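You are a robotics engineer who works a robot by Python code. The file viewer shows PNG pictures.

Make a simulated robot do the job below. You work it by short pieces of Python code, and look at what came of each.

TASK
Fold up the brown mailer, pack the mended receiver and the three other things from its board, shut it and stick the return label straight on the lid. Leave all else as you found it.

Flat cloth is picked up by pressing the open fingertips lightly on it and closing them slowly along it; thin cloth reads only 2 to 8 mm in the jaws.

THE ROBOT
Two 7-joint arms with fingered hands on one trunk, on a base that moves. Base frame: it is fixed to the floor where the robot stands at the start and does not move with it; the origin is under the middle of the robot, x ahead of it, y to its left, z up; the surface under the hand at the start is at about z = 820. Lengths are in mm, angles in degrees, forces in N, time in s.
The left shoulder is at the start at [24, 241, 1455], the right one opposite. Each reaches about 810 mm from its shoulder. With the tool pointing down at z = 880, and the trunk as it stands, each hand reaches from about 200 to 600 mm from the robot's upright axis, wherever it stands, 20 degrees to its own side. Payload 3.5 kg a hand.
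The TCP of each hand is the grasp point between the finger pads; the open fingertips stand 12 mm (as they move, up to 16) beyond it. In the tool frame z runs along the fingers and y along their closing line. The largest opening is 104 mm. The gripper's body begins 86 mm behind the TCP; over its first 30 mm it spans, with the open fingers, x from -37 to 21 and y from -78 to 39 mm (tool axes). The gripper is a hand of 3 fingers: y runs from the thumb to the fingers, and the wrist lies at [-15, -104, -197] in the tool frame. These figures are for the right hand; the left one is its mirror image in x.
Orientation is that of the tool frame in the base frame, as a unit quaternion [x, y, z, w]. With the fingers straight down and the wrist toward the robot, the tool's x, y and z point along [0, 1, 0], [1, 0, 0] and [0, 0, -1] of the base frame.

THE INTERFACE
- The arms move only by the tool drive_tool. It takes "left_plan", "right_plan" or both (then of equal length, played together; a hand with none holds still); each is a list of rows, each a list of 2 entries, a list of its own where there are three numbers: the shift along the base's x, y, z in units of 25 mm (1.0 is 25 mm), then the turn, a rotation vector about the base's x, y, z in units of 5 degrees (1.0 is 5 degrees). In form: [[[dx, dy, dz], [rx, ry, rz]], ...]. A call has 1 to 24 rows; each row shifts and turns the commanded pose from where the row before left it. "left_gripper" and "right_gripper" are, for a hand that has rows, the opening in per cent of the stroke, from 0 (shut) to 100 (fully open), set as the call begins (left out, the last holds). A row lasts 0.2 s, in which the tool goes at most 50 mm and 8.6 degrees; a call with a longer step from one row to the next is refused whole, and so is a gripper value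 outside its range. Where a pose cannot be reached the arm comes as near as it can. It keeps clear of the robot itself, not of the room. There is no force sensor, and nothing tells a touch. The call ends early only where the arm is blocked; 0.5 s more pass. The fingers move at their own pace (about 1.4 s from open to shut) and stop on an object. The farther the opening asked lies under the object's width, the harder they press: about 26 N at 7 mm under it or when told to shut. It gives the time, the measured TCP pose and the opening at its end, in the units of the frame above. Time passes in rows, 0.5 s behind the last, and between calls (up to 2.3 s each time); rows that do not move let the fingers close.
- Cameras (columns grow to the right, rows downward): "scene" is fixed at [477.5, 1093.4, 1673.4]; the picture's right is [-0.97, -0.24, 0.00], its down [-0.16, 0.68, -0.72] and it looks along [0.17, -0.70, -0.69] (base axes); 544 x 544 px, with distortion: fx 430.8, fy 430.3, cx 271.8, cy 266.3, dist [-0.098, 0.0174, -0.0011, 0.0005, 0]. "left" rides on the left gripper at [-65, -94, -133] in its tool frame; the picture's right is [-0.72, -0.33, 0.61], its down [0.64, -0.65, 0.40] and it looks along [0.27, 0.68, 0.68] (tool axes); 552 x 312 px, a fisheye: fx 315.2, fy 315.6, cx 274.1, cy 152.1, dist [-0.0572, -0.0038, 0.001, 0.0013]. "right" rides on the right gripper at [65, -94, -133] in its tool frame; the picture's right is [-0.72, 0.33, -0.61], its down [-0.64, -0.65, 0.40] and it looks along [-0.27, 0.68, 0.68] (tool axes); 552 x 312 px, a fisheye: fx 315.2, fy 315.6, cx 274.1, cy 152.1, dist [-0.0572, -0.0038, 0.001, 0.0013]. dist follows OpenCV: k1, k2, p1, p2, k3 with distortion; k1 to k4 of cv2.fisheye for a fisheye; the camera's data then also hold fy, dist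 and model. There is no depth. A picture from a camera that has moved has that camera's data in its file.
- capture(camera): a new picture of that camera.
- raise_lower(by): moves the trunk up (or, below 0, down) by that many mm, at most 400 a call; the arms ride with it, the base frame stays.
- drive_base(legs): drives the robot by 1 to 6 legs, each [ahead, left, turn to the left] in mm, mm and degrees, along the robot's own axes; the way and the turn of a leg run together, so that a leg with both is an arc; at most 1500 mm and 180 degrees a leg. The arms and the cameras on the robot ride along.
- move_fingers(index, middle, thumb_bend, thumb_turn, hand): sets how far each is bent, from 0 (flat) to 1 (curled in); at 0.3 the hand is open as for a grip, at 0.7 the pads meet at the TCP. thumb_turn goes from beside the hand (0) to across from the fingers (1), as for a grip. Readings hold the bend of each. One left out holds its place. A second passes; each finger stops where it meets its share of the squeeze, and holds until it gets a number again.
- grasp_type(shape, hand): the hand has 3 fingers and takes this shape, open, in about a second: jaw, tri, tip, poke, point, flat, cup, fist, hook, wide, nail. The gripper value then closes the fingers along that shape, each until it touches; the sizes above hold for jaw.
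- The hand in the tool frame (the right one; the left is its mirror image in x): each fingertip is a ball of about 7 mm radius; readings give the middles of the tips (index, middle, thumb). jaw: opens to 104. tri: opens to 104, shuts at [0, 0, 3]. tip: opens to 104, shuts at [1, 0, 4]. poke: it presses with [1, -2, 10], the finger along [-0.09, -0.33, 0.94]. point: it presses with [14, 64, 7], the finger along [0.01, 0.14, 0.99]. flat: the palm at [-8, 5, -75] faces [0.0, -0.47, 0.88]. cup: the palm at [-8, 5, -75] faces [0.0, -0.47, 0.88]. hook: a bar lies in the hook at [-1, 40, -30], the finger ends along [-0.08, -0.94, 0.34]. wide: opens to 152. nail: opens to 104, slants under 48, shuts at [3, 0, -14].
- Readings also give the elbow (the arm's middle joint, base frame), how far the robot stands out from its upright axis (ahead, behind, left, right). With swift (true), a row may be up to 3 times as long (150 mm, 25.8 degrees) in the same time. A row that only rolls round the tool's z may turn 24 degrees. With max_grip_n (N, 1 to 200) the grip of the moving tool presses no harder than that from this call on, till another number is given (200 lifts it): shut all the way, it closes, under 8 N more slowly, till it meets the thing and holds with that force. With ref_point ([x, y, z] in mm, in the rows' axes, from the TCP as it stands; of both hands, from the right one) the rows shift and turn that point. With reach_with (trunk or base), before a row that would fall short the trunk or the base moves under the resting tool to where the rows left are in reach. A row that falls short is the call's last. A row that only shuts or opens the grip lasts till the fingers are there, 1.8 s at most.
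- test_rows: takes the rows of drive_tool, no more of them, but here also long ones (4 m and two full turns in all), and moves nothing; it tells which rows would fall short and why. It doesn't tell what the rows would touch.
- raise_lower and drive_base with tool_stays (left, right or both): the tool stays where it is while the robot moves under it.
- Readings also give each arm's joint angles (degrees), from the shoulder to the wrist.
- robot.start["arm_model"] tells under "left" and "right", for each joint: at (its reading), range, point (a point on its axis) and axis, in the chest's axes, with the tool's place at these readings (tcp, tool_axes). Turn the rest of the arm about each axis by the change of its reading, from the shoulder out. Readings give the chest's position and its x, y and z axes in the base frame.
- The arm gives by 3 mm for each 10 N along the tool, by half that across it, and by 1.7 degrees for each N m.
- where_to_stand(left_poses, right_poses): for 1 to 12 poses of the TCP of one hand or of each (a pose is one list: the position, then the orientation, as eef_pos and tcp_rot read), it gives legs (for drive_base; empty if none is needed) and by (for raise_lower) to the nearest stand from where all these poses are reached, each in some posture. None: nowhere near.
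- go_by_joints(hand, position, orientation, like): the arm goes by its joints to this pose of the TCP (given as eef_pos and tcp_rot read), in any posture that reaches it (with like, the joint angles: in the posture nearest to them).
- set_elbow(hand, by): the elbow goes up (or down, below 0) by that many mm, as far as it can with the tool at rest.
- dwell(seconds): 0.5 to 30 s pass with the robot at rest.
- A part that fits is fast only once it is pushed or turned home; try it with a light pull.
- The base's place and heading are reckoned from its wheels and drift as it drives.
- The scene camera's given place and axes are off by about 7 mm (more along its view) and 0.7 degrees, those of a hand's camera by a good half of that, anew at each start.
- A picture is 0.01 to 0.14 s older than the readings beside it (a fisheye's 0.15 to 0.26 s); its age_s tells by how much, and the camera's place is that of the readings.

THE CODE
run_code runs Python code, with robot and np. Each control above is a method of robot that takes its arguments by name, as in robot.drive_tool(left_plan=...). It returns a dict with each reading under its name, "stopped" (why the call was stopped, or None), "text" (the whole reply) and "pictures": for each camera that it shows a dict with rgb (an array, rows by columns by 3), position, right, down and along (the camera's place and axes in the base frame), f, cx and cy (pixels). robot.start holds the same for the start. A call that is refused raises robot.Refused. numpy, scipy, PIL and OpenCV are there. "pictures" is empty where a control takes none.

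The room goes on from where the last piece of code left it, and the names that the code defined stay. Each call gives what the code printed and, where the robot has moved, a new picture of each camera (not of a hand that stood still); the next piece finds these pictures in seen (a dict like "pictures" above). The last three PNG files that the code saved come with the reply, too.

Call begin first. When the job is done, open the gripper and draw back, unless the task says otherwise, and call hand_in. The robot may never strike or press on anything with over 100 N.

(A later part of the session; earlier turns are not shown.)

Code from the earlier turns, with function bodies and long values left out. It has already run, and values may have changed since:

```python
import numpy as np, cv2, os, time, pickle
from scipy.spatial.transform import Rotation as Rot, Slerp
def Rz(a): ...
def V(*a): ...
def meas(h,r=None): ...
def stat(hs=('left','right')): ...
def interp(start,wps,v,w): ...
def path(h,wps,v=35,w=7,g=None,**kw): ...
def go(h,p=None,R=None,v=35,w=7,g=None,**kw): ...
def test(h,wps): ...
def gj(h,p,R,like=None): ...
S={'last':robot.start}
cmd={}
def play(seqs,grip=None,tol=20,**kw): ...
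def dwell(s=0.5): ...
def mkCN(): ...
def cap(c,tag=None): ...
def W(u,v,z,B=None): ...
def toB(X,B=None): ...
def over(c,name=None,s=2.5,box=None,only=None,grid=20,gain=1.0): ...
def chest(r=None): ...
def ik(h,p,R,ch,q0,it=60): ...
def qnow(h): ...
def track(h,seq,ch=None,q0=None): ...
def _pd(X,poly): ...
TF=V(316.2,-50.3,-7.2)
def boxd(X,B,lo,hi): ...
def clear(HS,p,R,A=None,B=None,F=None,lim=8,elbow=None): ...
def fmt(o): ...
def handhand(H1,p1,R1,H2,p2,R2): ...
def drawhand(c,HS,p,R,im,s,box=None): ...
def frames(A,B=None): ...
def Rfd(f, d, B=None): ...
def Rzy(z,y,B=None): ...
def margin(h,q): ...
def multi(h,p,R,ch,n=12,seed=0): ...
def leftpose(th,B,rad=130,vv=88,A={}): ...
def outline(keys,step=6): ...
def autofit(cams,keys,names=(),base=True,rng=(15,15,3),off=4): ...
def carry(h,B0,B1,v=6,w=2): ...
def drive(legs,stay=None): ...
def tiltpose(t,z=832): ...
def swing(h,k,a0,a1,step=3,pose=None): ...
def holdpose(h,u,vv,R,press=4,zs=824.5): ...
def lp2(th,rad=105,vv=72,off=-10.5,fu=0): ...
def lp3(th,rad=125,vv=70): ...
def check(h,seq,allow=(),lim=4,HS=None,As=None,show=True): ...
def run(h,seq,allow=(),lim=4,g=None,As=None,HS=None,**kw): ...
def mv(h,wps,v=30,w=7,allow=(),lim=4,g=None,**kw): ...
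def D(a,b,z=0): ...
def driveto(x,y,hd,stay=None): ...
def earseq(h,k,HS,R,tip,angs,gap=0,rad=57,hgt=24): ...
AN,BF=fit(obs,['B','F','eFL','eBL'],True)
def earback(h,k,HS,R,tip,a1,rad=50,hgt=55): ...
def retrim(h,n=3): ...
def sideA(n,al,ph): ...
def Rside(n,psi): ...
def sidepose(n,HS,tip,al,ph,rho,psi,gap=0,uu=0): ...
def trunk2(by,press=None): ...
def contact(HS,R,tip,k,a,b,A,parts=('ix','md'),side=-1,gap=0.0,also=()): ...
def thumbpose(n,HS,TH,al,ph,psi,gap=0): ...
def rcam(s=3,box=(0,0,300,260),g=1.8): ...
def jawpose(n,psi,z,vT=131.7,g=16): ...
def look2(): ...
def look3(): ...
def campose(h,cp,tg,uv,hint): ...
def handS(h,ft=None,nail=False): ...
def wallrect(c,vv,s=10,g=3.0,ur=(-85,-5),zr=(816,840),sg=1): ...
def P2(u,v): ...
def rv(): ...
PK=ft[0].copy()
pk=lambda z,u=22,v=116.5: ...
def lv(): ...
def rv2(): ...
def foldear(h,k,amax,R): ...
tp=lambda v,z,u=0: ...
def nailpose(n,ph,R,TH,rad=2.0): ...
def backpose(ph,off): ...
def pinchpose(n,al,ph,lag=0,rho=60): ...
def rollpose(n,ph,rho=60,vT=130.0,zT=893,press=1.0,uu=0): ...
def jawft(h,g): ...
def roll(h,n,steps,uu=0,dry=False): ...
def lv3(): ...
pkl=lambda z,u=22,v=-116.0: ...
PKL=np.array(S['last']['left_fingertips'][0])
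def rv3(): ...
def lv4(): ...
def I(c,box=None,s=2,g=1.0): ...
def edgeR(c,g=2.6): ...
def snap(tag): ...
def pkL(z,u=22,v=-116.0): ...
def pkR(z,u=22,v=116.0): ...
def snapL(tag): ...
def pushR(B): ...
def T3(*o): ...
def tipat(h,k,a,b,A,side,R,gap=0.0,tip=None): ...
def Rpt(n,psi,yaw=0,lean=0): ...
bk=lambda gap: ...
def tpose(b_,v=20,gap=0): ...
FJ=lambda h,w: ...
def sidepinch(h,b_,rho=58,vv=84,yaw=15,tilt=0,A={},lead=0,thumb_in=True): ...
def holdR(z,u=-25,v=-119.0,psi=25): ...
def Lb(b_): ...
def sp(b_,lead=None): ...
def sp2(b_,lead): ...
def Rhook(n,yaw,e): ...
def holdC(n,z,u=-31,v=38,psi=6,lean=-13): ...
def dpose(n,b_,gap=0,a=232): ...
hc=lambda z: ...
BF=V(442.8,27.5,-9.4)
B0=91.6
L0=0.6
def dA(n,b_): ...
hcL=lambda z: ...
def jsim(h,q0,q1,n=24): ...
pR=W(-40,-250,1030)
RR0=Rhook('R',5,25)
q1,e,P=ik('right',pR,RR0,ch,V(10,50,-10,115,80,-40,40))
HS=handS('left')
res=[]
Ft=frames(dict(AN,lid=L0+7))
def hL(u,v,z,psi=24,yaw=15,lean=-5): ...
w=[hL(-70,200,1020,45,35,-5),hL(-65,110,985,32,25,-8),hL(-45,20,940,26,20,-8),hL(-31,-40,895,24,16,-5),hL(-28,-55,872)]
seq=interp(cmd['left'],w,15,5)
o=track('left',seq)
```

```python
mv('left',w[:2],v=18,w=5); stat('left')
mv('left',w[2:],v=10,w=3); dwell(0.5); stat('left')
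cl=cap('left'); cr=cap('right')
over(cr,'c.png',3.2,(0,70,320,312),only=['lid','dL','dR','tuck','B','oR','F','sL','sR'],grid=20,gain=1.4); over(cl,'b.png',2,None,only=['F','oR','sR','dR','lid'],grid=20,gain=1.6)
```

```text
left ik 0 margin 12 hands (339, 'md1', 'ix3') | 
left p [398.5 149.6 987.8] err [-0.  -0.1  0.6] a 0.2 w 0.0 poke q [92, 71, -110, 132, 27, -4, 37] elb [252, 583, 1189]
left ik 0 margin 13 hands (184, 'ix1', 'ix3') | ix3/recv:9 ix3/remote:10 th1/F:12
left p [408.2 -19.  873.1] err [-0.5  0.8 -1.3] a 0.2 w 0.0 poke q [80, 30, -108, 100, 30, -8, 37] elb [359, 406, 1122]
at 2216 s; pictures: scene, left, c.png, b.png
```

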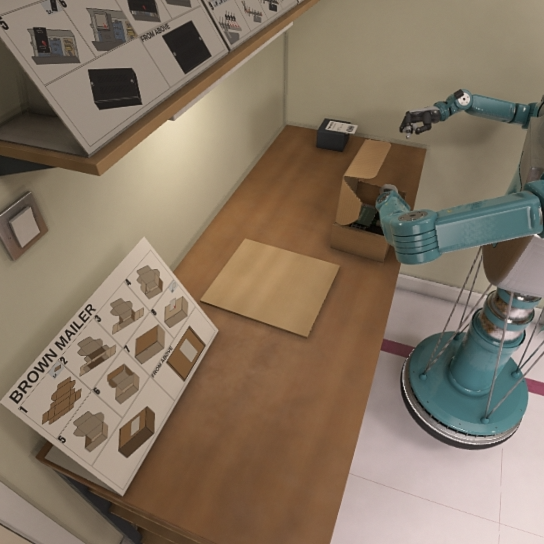

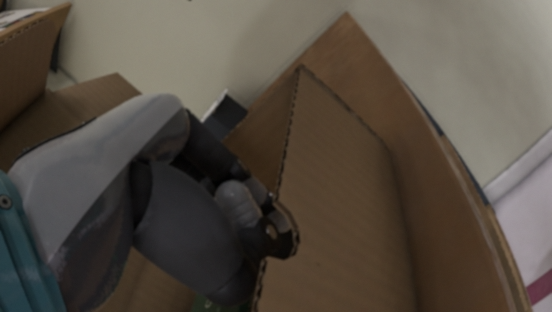

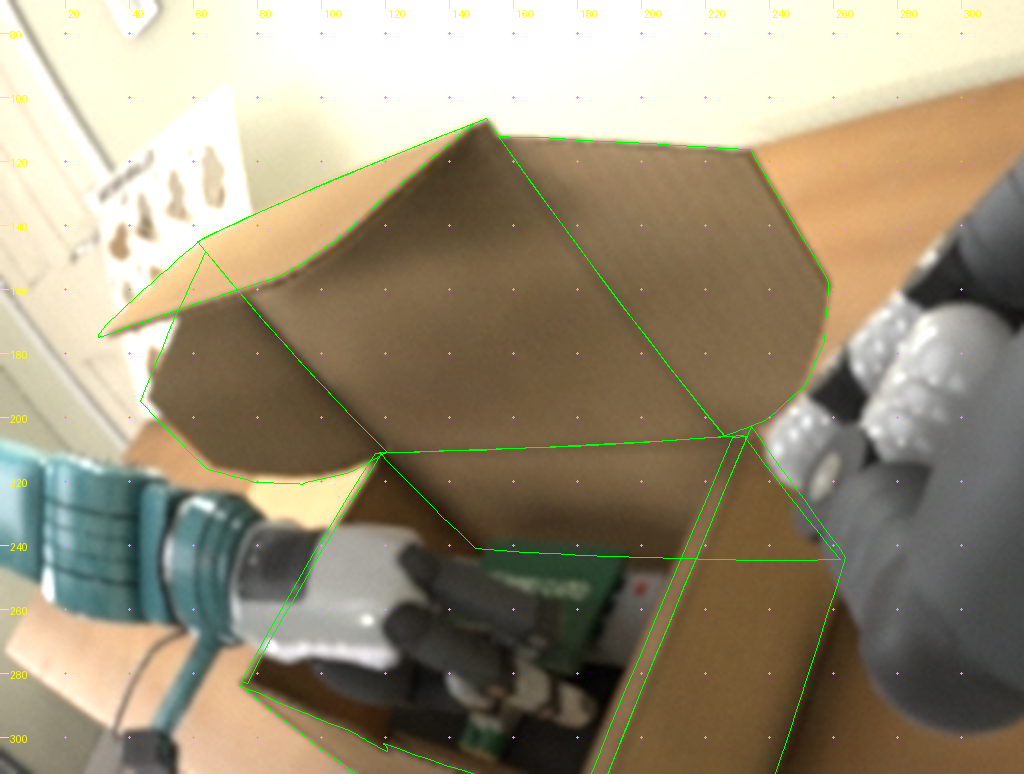

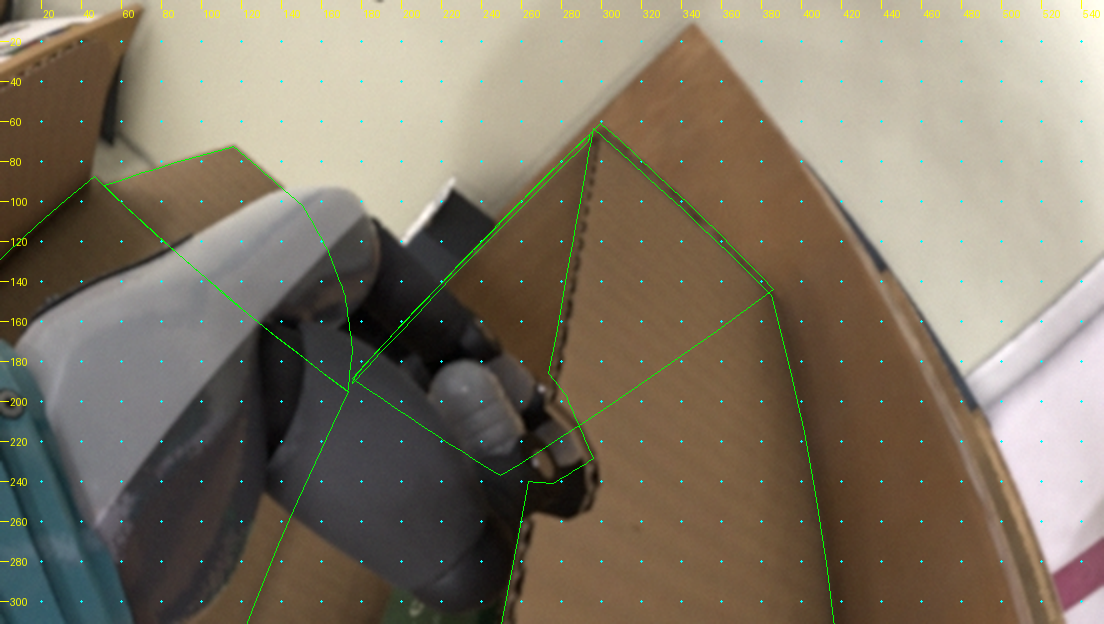

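```python
for z in (864,860,856,853.5):
    go('left',*hL(-28,-55,z),v=3)
print(meas('left')[0]-cmd['left'][0],S['last']['left_fingertips'][0])
def dA(n,b_): return {'d'+n:b_,'B':B0,'lid':L0+float(np.interp(b_,[0,22,45,70,90],[0.7,7,7,4.5,2]))}
p0,R0=dpose('R',0,7)
wr=[(p0+D(-50,-75,20),R0),(p0+D(0,-45,0),R0),(p0,R0)]
print(test('right',wr+[dpose('R',b) for b in range(0,95,10)]))
mv('right',wr,v=20,w=6,lim=2); stat('right')
go('right',*dpose('R',0,1),v=4)
for bb in ([5,10,15,20,25,30],[35,40,45,50]):
    path('right',[dpose('R',b) for b in bb],v=4,w=3)
    print(bb[-1],meas('right')[0]-cmd['right'][0],S['last']['right_fingertips'][0],meas('left')[0]-cmd['left'][0],S['last']['left_fingertips'][0])
dwell(0.5); stat(); print(toB(S['last']['right_elbow'],TF))
cl=cap('left'); cr=cap('right'); AN.update(dA('R',50))
over(cr,'c.png',3.2,(0,70,320,312),only=['lid','dL','dR','tuck','B','oR','F','sL','sR'],grid=20,gain=1.4); over(cl,'b.png',2,None,only=['F','oR','sR','dR','lid'],grid=20,gain=1.6)
```

```text
[-0.2 -0.1  5.2] [-2.0, 1.6, 2.7]
every row is in reach
right fingertips at the last pose, as now bent (base frame): [[432.0, -94.0, 972.0], [403.0, -135.0, 983.0], [409.0, -124.0, 994.0]]
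right ik 0 margin 28 hands (148, 'ix3', 'md1') | ix3/dR:4 ix2/dR:10
right p [ 498.6 -163.3  977. ] err [-0.9  1.   0.3] a 0.2 w 0.0 poke q [32, 39, -23, 93, 85, -42, 32] elb [79, -341, 1007]
30 [ 1.   0.  -0.6] [3.2, -0.5, 3.1] [-0.5  0.4  3.7] [-0.8, 4.5, 4.2]
50 [-1.1  1.1 -0. ] [4.5, -7.9, 0.6] [ 0.5 -0.4  3.7] [-2.3, 2.7, 4.0]
left p [409.2 -20.1 859.6] err [ 0.5 -0.3  3.7] a 0.6 w 0.0 poke q [78, 29, -108, 98, 28, -7, 36] elb [355, 406, 1117]
right p [ 437.1 -136.4  968.8] err [-1.3  1.2 -0. ] a 0.2 w 0.0 poke q [16, 44, -19, 113, 67, -35, 53] elb [10, -350, 998]
[-266.7 -335.7  997.9]
at 2228 s; pictures: scene, right, left, c.png, b.png
```

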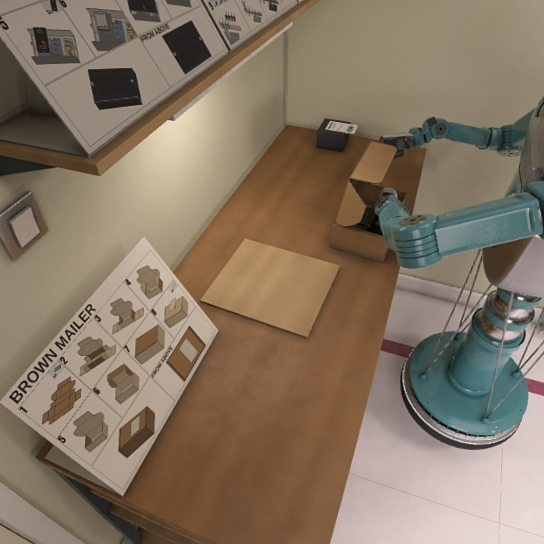

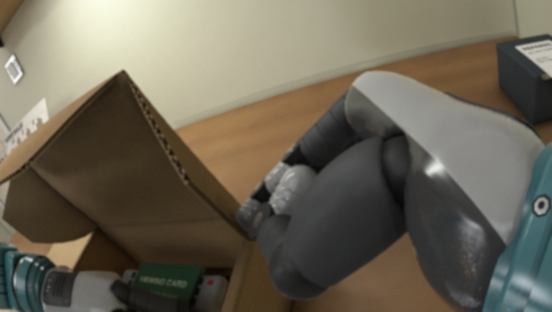

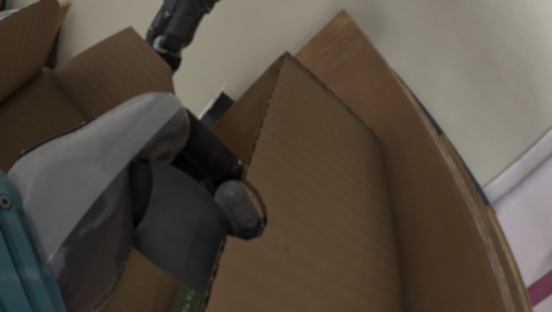

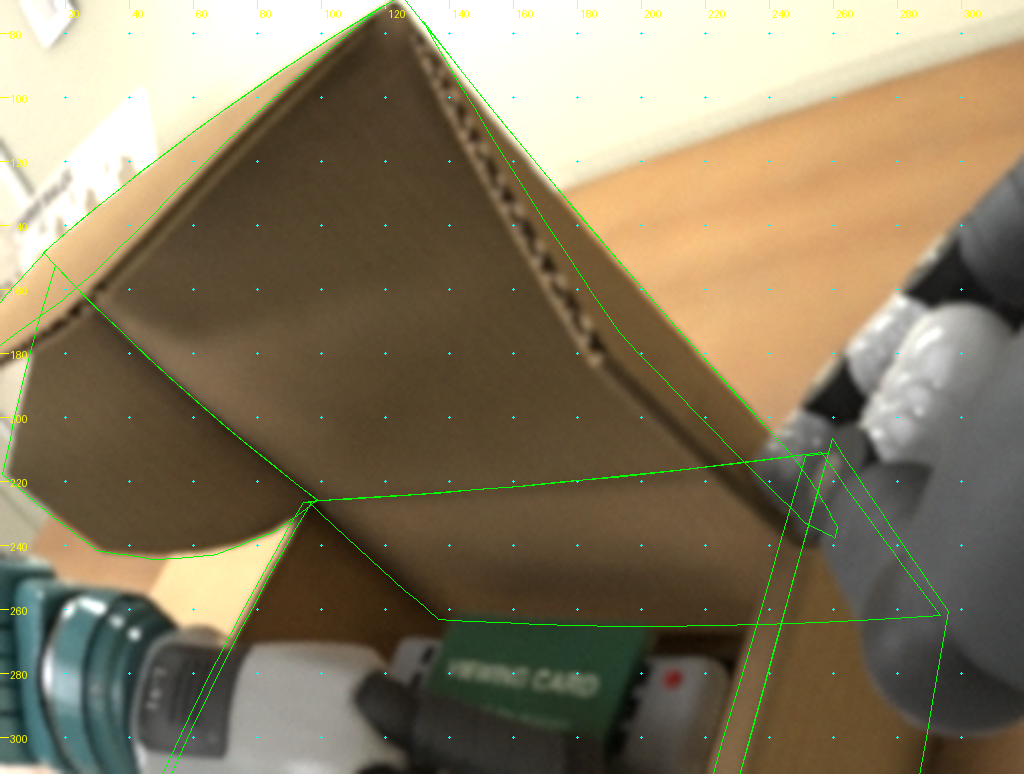

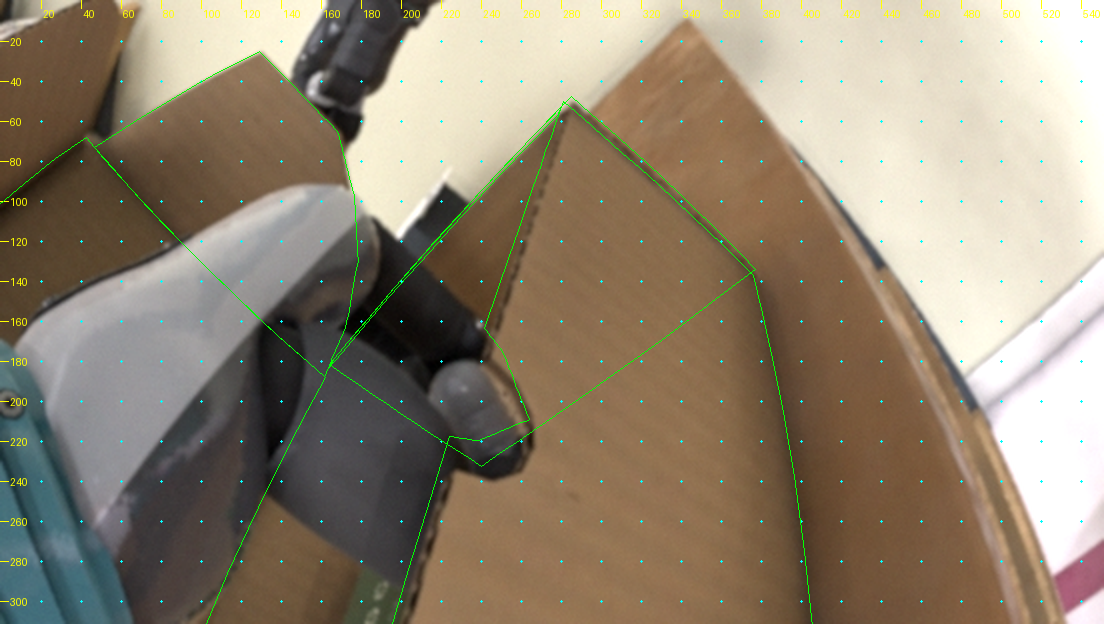

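```python
def dposeR(b_,gap=0):
    p,R=dpose('R',b_,gap); return p+D(float(np.interp(b_,[50,90],[0,6])),0,0),R
for bb in ([55,60,65,70],[75,80,85,90]):
    path('right',[dposeR(b) for b in bb],v=4,w=3)
    print(bb[-1],meas('right')[0]-cmd['right'][0],S['last']['right_fingertips'][0],meas('left')[0]-cmd['left'][0],S['last']['left_fingertips'][0])
dwell(0.5); stat(); print(toB(S['last']['right_elbow'],TF))
cl=cap('left'); cr=cap('right'); AN.update(dA('R',90))
over(cr,'c.png',3.2,(0,20,320,312),only=['lid','dL','dR','tuck','B','oR','F','sL','sR'],grid=20,gain=1.4); over(cl,'b.png',2,None,only=['F','oR','sR','dR','lid'],grid=20,gain=1.6)
```

```text
70 [0.3 0.  0.5] [3.1, -4.8, 0.5] [ 0.5 -0.3  3.7] [-2.3, 2.7, 4.0]
90 [ 1.  -0.1 -0.1] [2.4, -6.0, -0.1] [ 0.5 -0.5  3.7] [-2.3, 2.7, 4.0]
left p [409.2 -20.2 859.6] err [ 0.5 -0.4  3.7] a 0.6 w 0.0 poke q [78, 29, -107, 98, 28, -7, 36] elb [355, 406, 1117]
right p [435.6 -98.1 971.5] err [ 0.5 -0.2  0.3] a 0.3 w 0.0 poke q [8, 26, -14, 125, 30, -46, 73] elb [-4, -268, 936]
[-290.6 -256.4  936. ]
at 2233 s; pictures: scene, right, c.png, b.png
```

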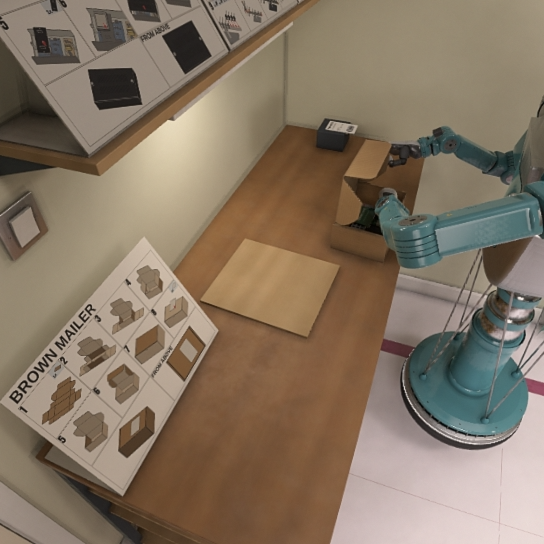

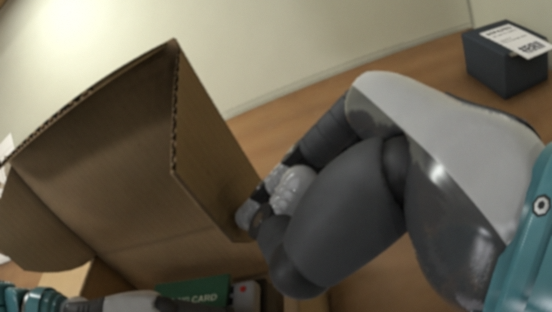

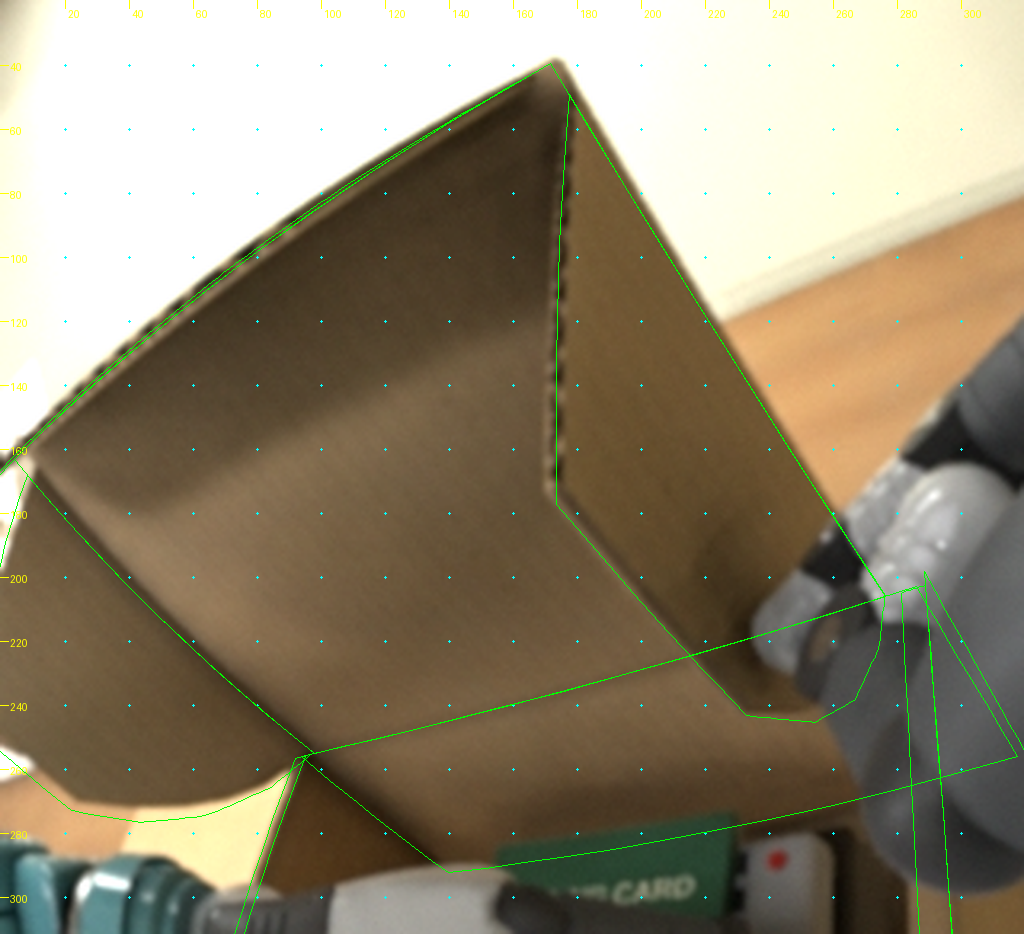

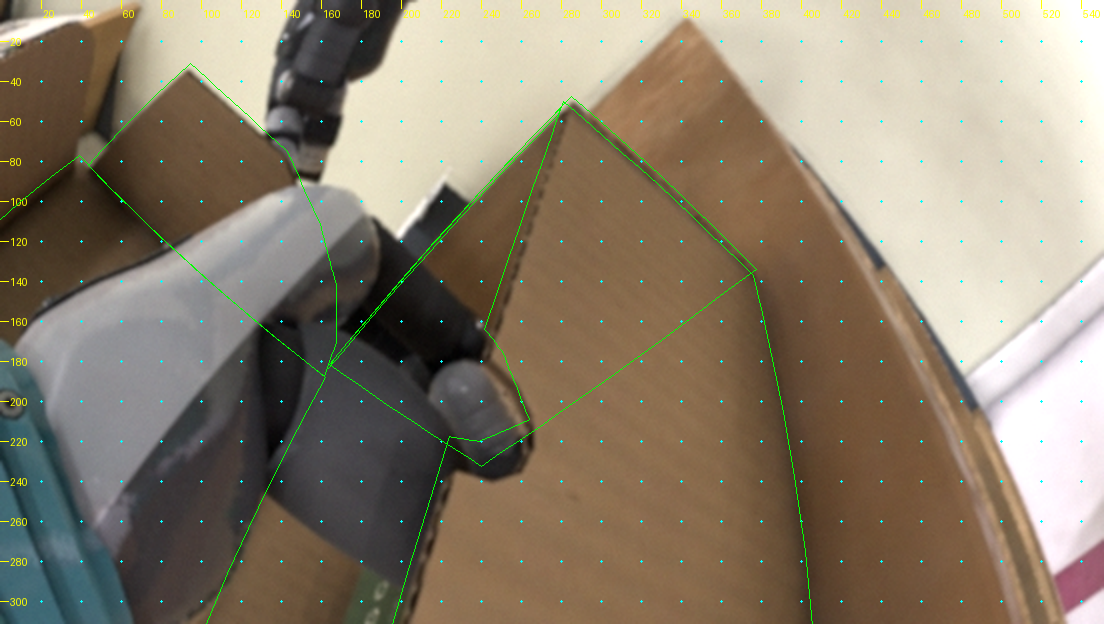

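```python
path('right',[dposeR(b) for b in (85,75,65,58,52)]+[dpose('R',50,8)],v=5,w=3)
AN.update(lid=L0+1,dR=60)
go('left',*hL(-28,-55,868),v=3)
mv('left',[hL(-31,-40,895,24,16,-5),hL(-48,20,940,26,20,-8),hL(-68,110,985,32,25,-8),hL(-70,230,1030,45,35,-5)],v=14,w=4,allow=['recv'],lim=3)
stat()
def bA(b_,phi): return {'dL':b_,'dR':b_,'B':B0,'lid':phi-(B0-90)}
def bpose(n,b_,phi,gap=0,a=272,d=45):
    s=1 if n=='L' else -1; h='left' if n=='L' else 'right'
    R=Rhook(n,float(np.interp(b_,[55,90],[8,18])),22)
    return tipat(h,'d'+n,a,s*(112.5+d),bA(b_,phi),-1,R,gap)
plan=[(b,3) for b in (55,65,75,85,95)]+[(95,f) for f in range(10,66,10)]
HS=handS('right')
o=track('right',[bpose('R',*x) for x in plan])
for x,(q,e,P) in zip(plan,o):
    p,R=bpose('R',*x); print(x,toB(p+R@PK),np.round(q).astype(int).tolist(),'%.0f'%e,toB(P[3]),fmt(clear(HS,p,R,A=dict(AN,**bA(*x)),lim=15)))
print(test('right',[bpose('R',*x) for x in plan]))
```

```text
left ik 0 margin 12 hands (108, 'md1', 'ix3') | ix3/remote:11 th1/F:11
left p [ 413.3  269.7 1029.4] err [ 0.7  0.2 -2.1] a 0.4 w 0.0 poke q [104, 96, -123, 128, 13, 21, 50] elb [125, 631, 1200]
right p [ 443.3 -144.3  969.9] err [0.9 0.2 0.3] a 0.2 w 0.0 poke q [18, 45, -20, 111, 69, -33, 51] elb [16, -357, 1001]
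(55, 3) [  40.2 -146.1 1014.7] [23, 43, -20, 113, 68, -38, 57] 0 [-336.5 -441.1 1004.9] ix3/dR:-1 ix2/dR:14
(65, 3) [  34.9 -140.2 1014.4] [21, 42, -19, 117, 59, -38, 65] 0 [-344.4 -435.4  996.6] ix3/dR:-1 ix2/dR:15
(75, 3) [  30.6 -133.4 1014.2] [18, 39, -18, 121, 50, -40, 71] 0 [-351.2 -424.4  984.9] ix3/dR:-1
(85, 3) [  27.6 -125.9 1014. ] [17, 36, -17, 123, 42, -43, 76] 0 [-356.8 -409.4  972. ] ix3/dR:-1
(95, 3) [  26.  -118.1 1013.9] [16, 33, -17, 125, 37, -45, 78] 0 [-358.4 -397.4  963.6] ix3/dR:-0
(95, 10) [  13.8 -118.1 1006.9] [13, 33, -17, 127, 36, -44, 78] 0 [-372.1 -399.   961.5] ix3/dR:-0
(95, 20) [  -1.9 -118.1  994.5] [8, 34, -16, 128, 35, -42, 78] 0 [-391.5 -400.4  959.4] ix3/dR:-0
(95, 30) [ -15.2 -118.1  979.5] [4, 34, -16, 129, 34, -39, 77] 0 [-409.7 -400.9  958.2] ix3/dR:-0 ix2/dR:15
(95, 40) [ -25.7 -118.1  962.4] [1, 34, -16, 128, 33, -36, 75] 0 [-425.4 -400.9  957.9] ix3/dR:-0 ix2/dR:15
(95, 50) [ -33.1 -118.1  943.8] [-2, 34, -17, 127, 32, -32, 74] 0 [-437.2 -400.4  958.1] ix3/dR:-0 ix2/dR:15
(95, 60) [ -37.1 -118.1  924.2] [-3, 34, -18, 124, 32, -28, 72] 0 [-444.4 -399.8  958.2] ix3/dR:-0 ix3/sR:4 ix3/iR:6 ix3/oR:7 ix3/eFR:10 ix2/sR:13 ix2/oR:14 ix2/dR:15
every row is in reach
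right fingertips at the last pose, as now bent (base frame): [[385.0, -82.0, 925.0], [359.0, -125.0, 932.0], [363.0, -115.0, 944.0]]
at 2244 s; pictures: scene, right, left
```

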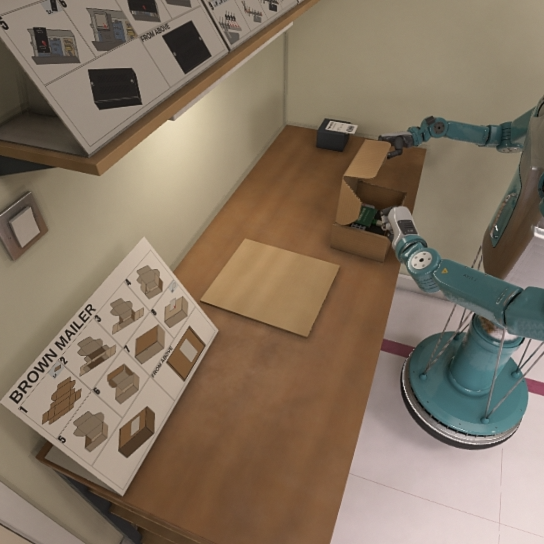

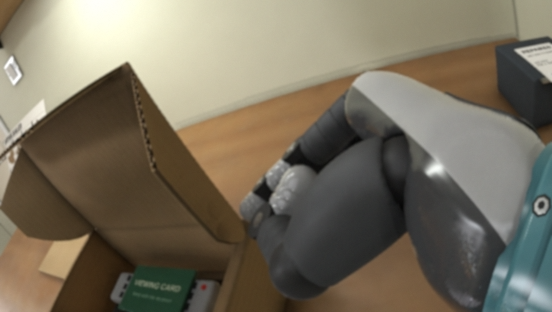

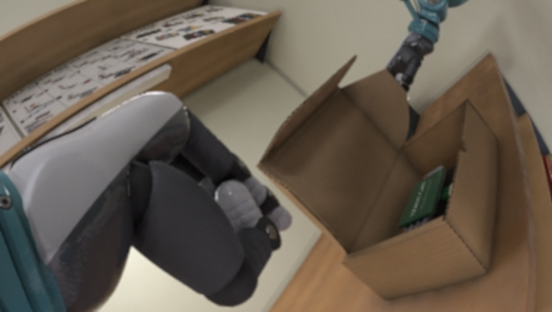

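```python
ch=chest(); pL=W(-30,280,1050); RL0=Rhook('L',8,22)
q1,e,P=ik('left',pL,RL0,ch,V(10,50,-10,115,80,-35,45)); print(np.round(q1),e,toB(P[3]))
jsim('left',qnow('left'),q1)
```

```text
[-16.  61.  21. 119. 108. -37.  31.] 0.002095016970314163 [-431.2  510.7 1076.5]
tcp range [ -69.4  199.1 1029.7] [  18.3  280.  1051.9] elbow b min 620 ix3/dL:40 ix2/dL:55
at 2244 s; pictures: none, as the robot has not moved
```

```python
gj('left',pL+D(-10,20,10),RL0,like=q1); stat('left')
AN.update(dL=59,dR=61,lid=L0+0.7)
mv('left',[bpose('L',55,3,40),bpose('L',55,3,10)],v=15,w=5,lim=3)
mv('right',[bpose('R',55,3,10)],v=10,w=4,lim=3)
dwell(0.5); stat()
cl=cap('left'); cr=cap('right')
over(cr,'c.png',3.2,(0,40,320,312),only=['lid','dL','dR','tuck','B','oR','F','sL','sR'],grid=20,gain=1.4); over(cl,'b.png',3.2,(232,40,552,312),only=['lid','dL','dR','tuck','B','oL','F','sL','sR'],grid=20,gain=1.4)
```

```text
left p [ 452.4  331.6 1059.9] err [0. 0. 0.] a 0.0 w 0.0 poke q [-24, 64, 30, 118, 117, -37, 25] elb [90, 614, 1097]
left ik 0 margin 26 hands (309, 'ix3', 'ix3') | 
right ik 0 margin 32 hands (293, 'ix3', 'ix3') | 
left p [ 512.2  175.2 1012.6] err [-0.1 -0.8 -0.7] a 0.3 w 0.0 poke q [27, 56, -31, 114, 68, -25, 66] elb [207, 557, 1057]
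right p [ 458.4 -135.  1012.9] err [-0.7  0.5 -1.3] a 0.4 w 0.0 poke q [24, 44, -20, 112, 71, -37, 55] elb [37, -356, 1010]
at 2254 s; pictures: scene, right, left, c.png, b.png
```

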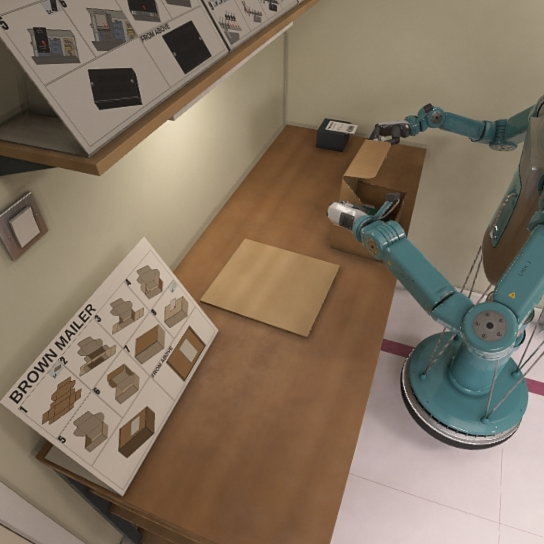

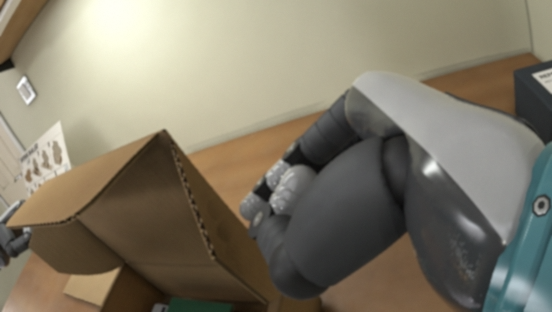

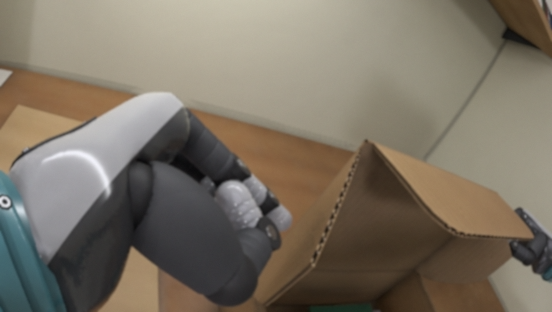

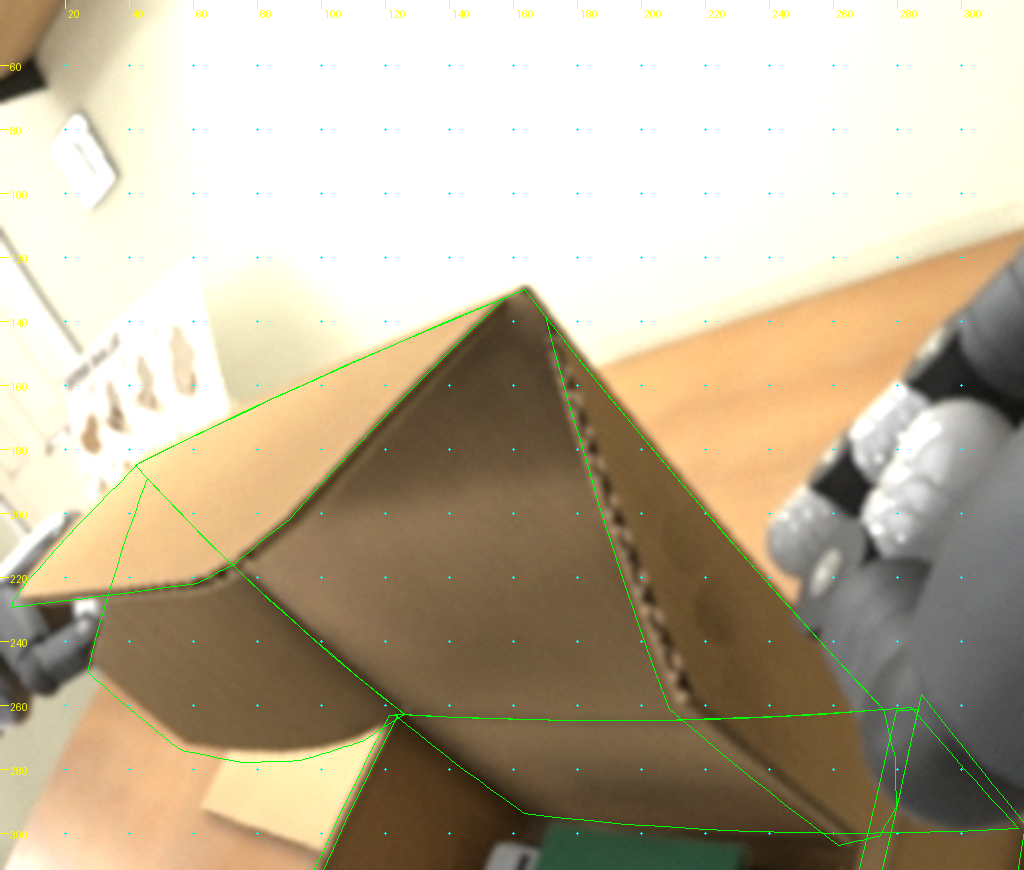

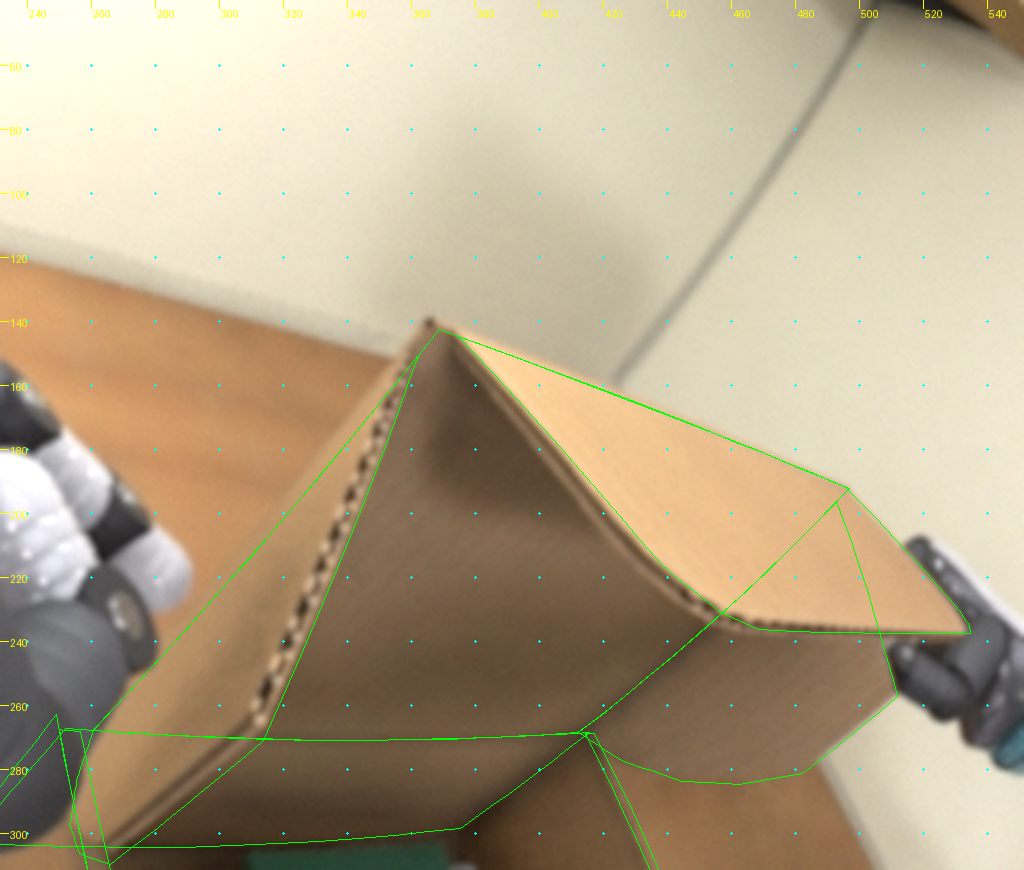

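```python
def both(lst,v=4,w=3):
    L=[];Rr=[];pl,pr=cmd['left'],cmd['right']
    for a_,b_ in lst:
        n=max(len(interp(pl,[a_],v,w)),len(interp(pr,[b_],v,w)))
        def sub(s,e):
            rv_=Rot.from_matrix(e[1]@s[1].T).as_rotvec()
            return [(s[0]+(e[0]-s[0])*i/n,Rot.from_rotvec(rv_*i/n).as_matrix()@s[1]) for i in range(1,n+1)]
        L+=sub(pl,a_);Rr+=sub(pr,b_);pl,pr=a_,b_
    return play({'left':L,'right':Rr})
def bb(lst,**k): return both([(bpose('L',*x),bpose('R',*x)) for x in lst],**k)
def errs(): print('L',Rz(-BF[2])@(meas('left')[0]-cmd['left'][0]),S['last']['left_fingertips'][0],'R',Rz(-BF[2])@(meas('right')[0]-cmd['right'][0]),S['last']['right_fingertips'][0])
ALLP=['lid','dL','dR','tuck','B','oR','oL','F','sL','sR']
def look(g=1.4,bl=(232,40,552,312),br=(0,40,320,312),s=3.2):
    global cl,cr
    dwell(0.5); cl=cap('left'); cr=cap('right')
    over(cr,'c.png',s,br,only=ALLP,grid=20,gain=g); over(cl,'b.png',s,bl,only=ALLP,grid=20,gain=g)
bb([(56,3,1)]+[(b,3,0) for b in (60,65,70,75,80)],v=3); errs()
bb([(85,3,-0.5),(90,3,-1),(95,3,-1.5)],v=3); errs()
AN.update(bA(95,3)); look()
```

```text
L [ 1.4 -0.1 -1.1] [-2.3, 2.3, 4.7] R [ 0.3 -0.6 -0.9] [1.4, 0.5, 3.3]
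L [ 2.5 -1.8 -1.6] [-2.2, -0.2, 2.5] R [ 0.  -1.2 -0.8] [1.4, 0.5, 3.3]
at 2259 s; pictures: scene, right, left, c.png, b.png
```

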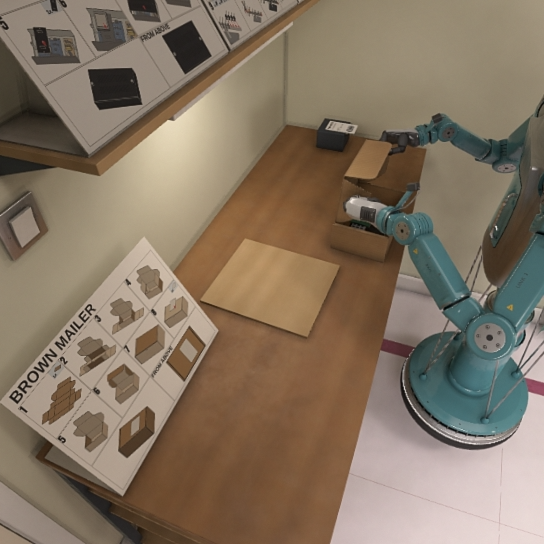

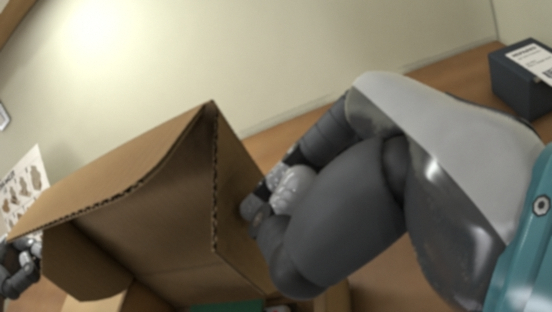

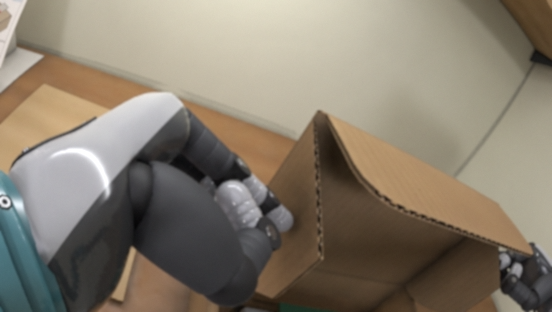

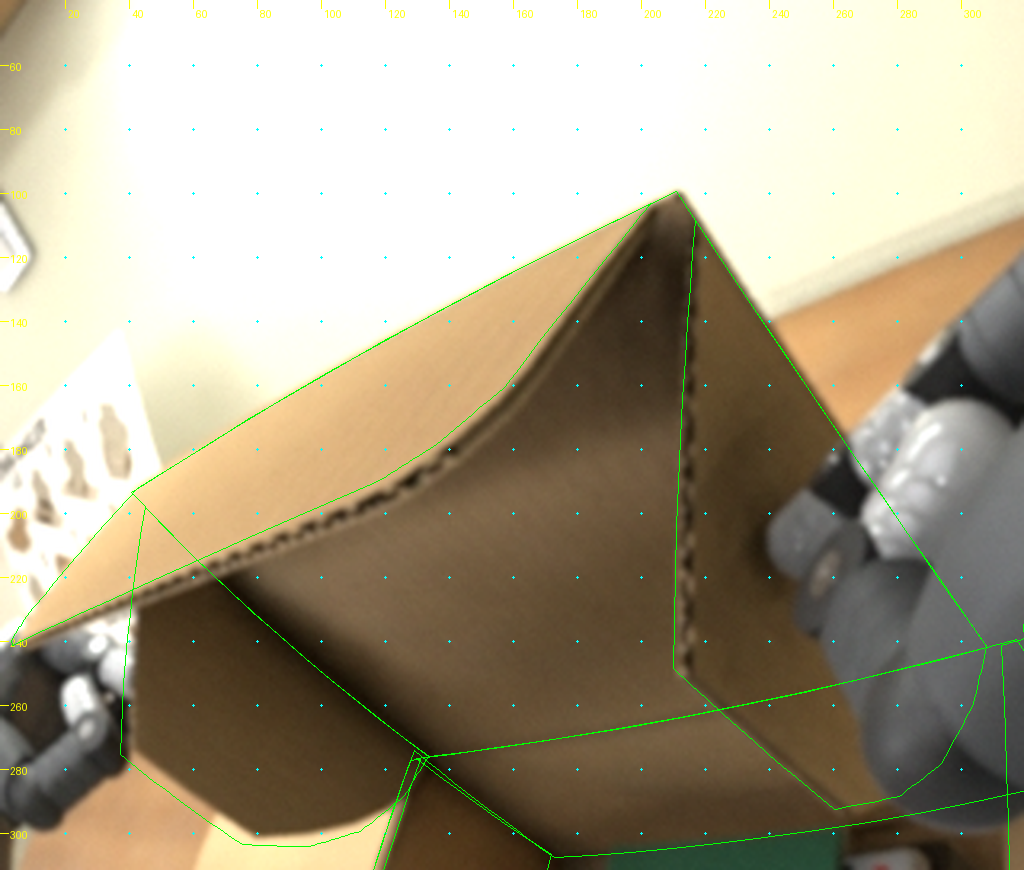

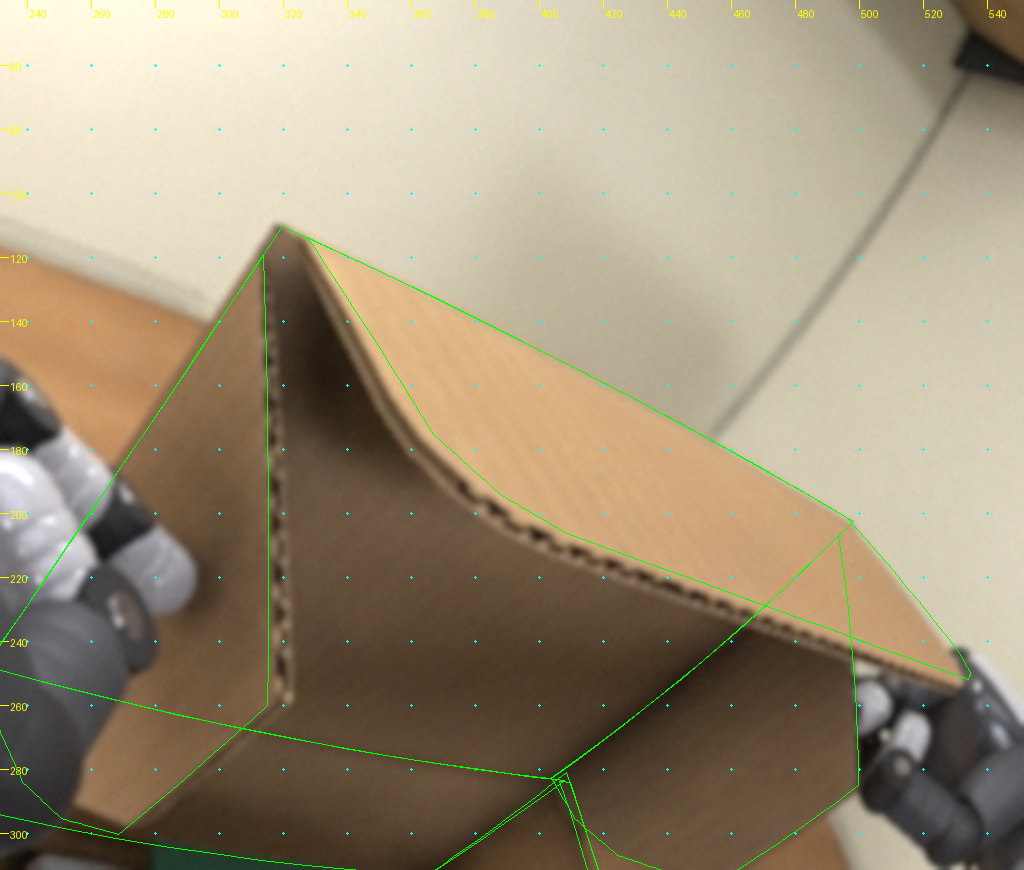

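```python
bb([(95,f,-1.5) for f in (6,9,12,15,18,21,25)],v=3.5); errs()
AN.update(bA(95,25)); look()
```

```text
L [ 0.2 -2.1 -0.7] [-2.4, -2.0, 1.2] R [ 0.2  0.5 -0.8] [1.4, 0.5, 3.3]
at 2263 s; pictures: scene, right, left, c.png, b.png
```

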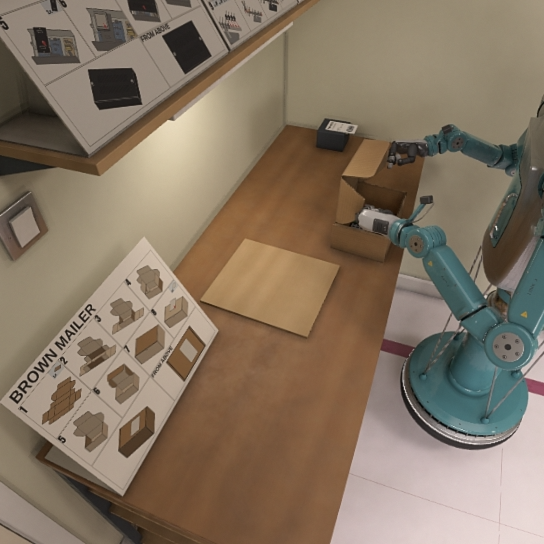

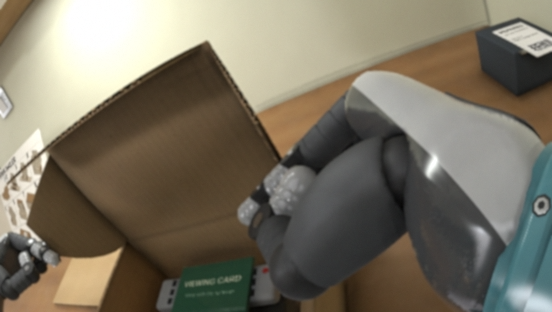

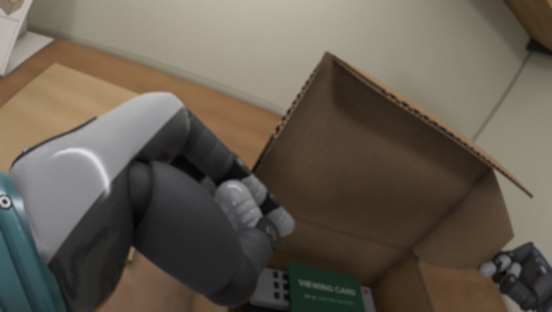

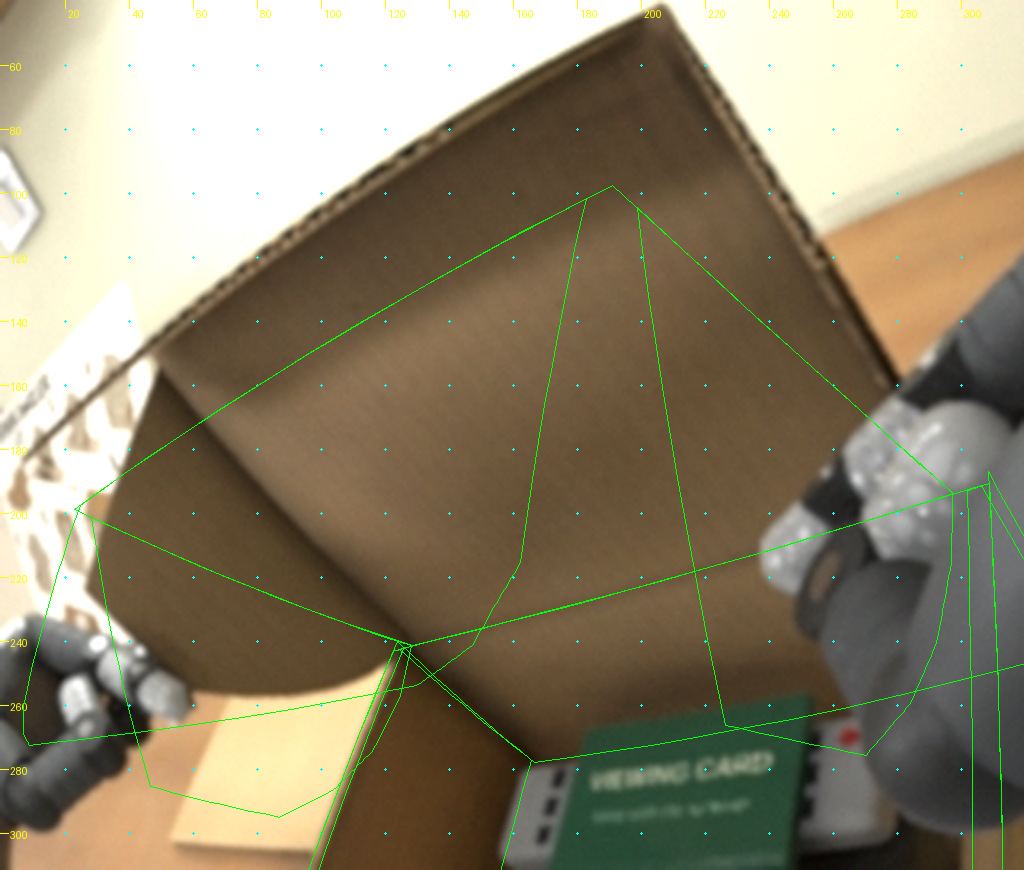

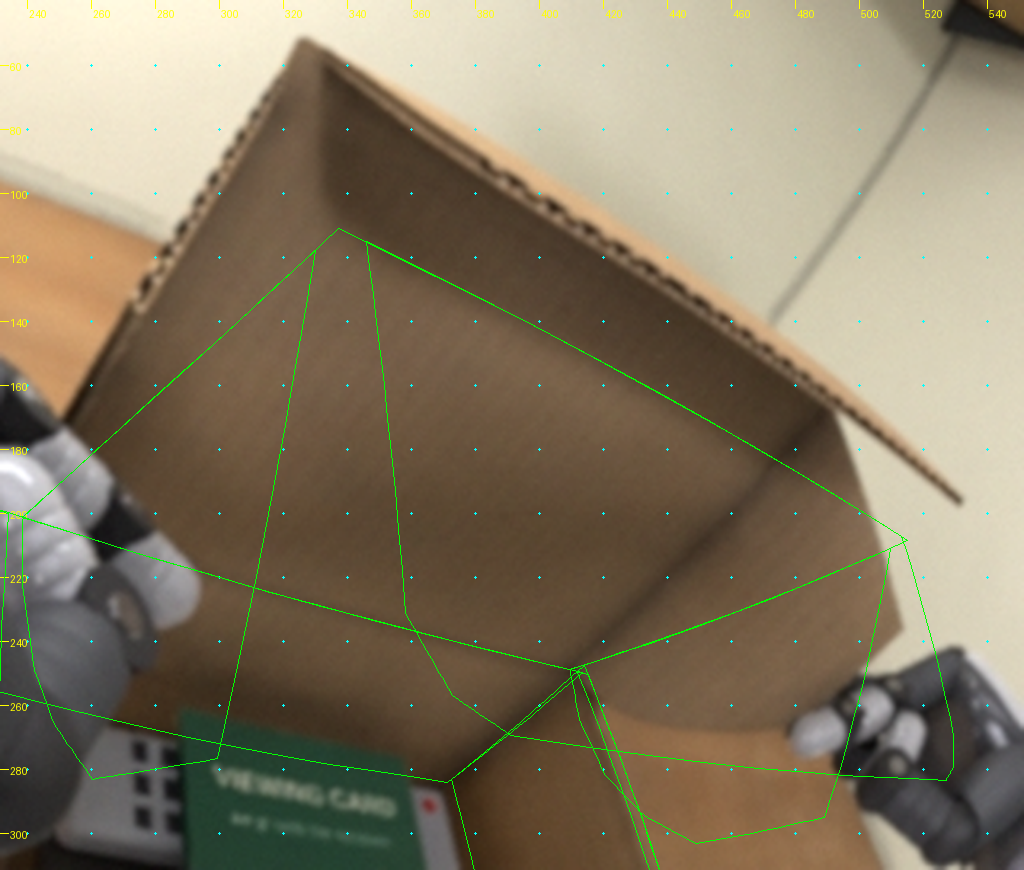

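```python
pl,pr=cmd['left'],cmd['right']
both([((pl[0]+D(-22,5,0),pl[1]),(pr[0]+D(-22,-5,0),pr[1])),((pl[0]+D(-25,85,10),pl[1]),(pr[0]+D(-25,-85,10),pr[1]))],v=10)
AN.update(bA(62,2.5)); look()
```

```text
at 2267 s; pictures: scene, right, left, c.png, b.png
```

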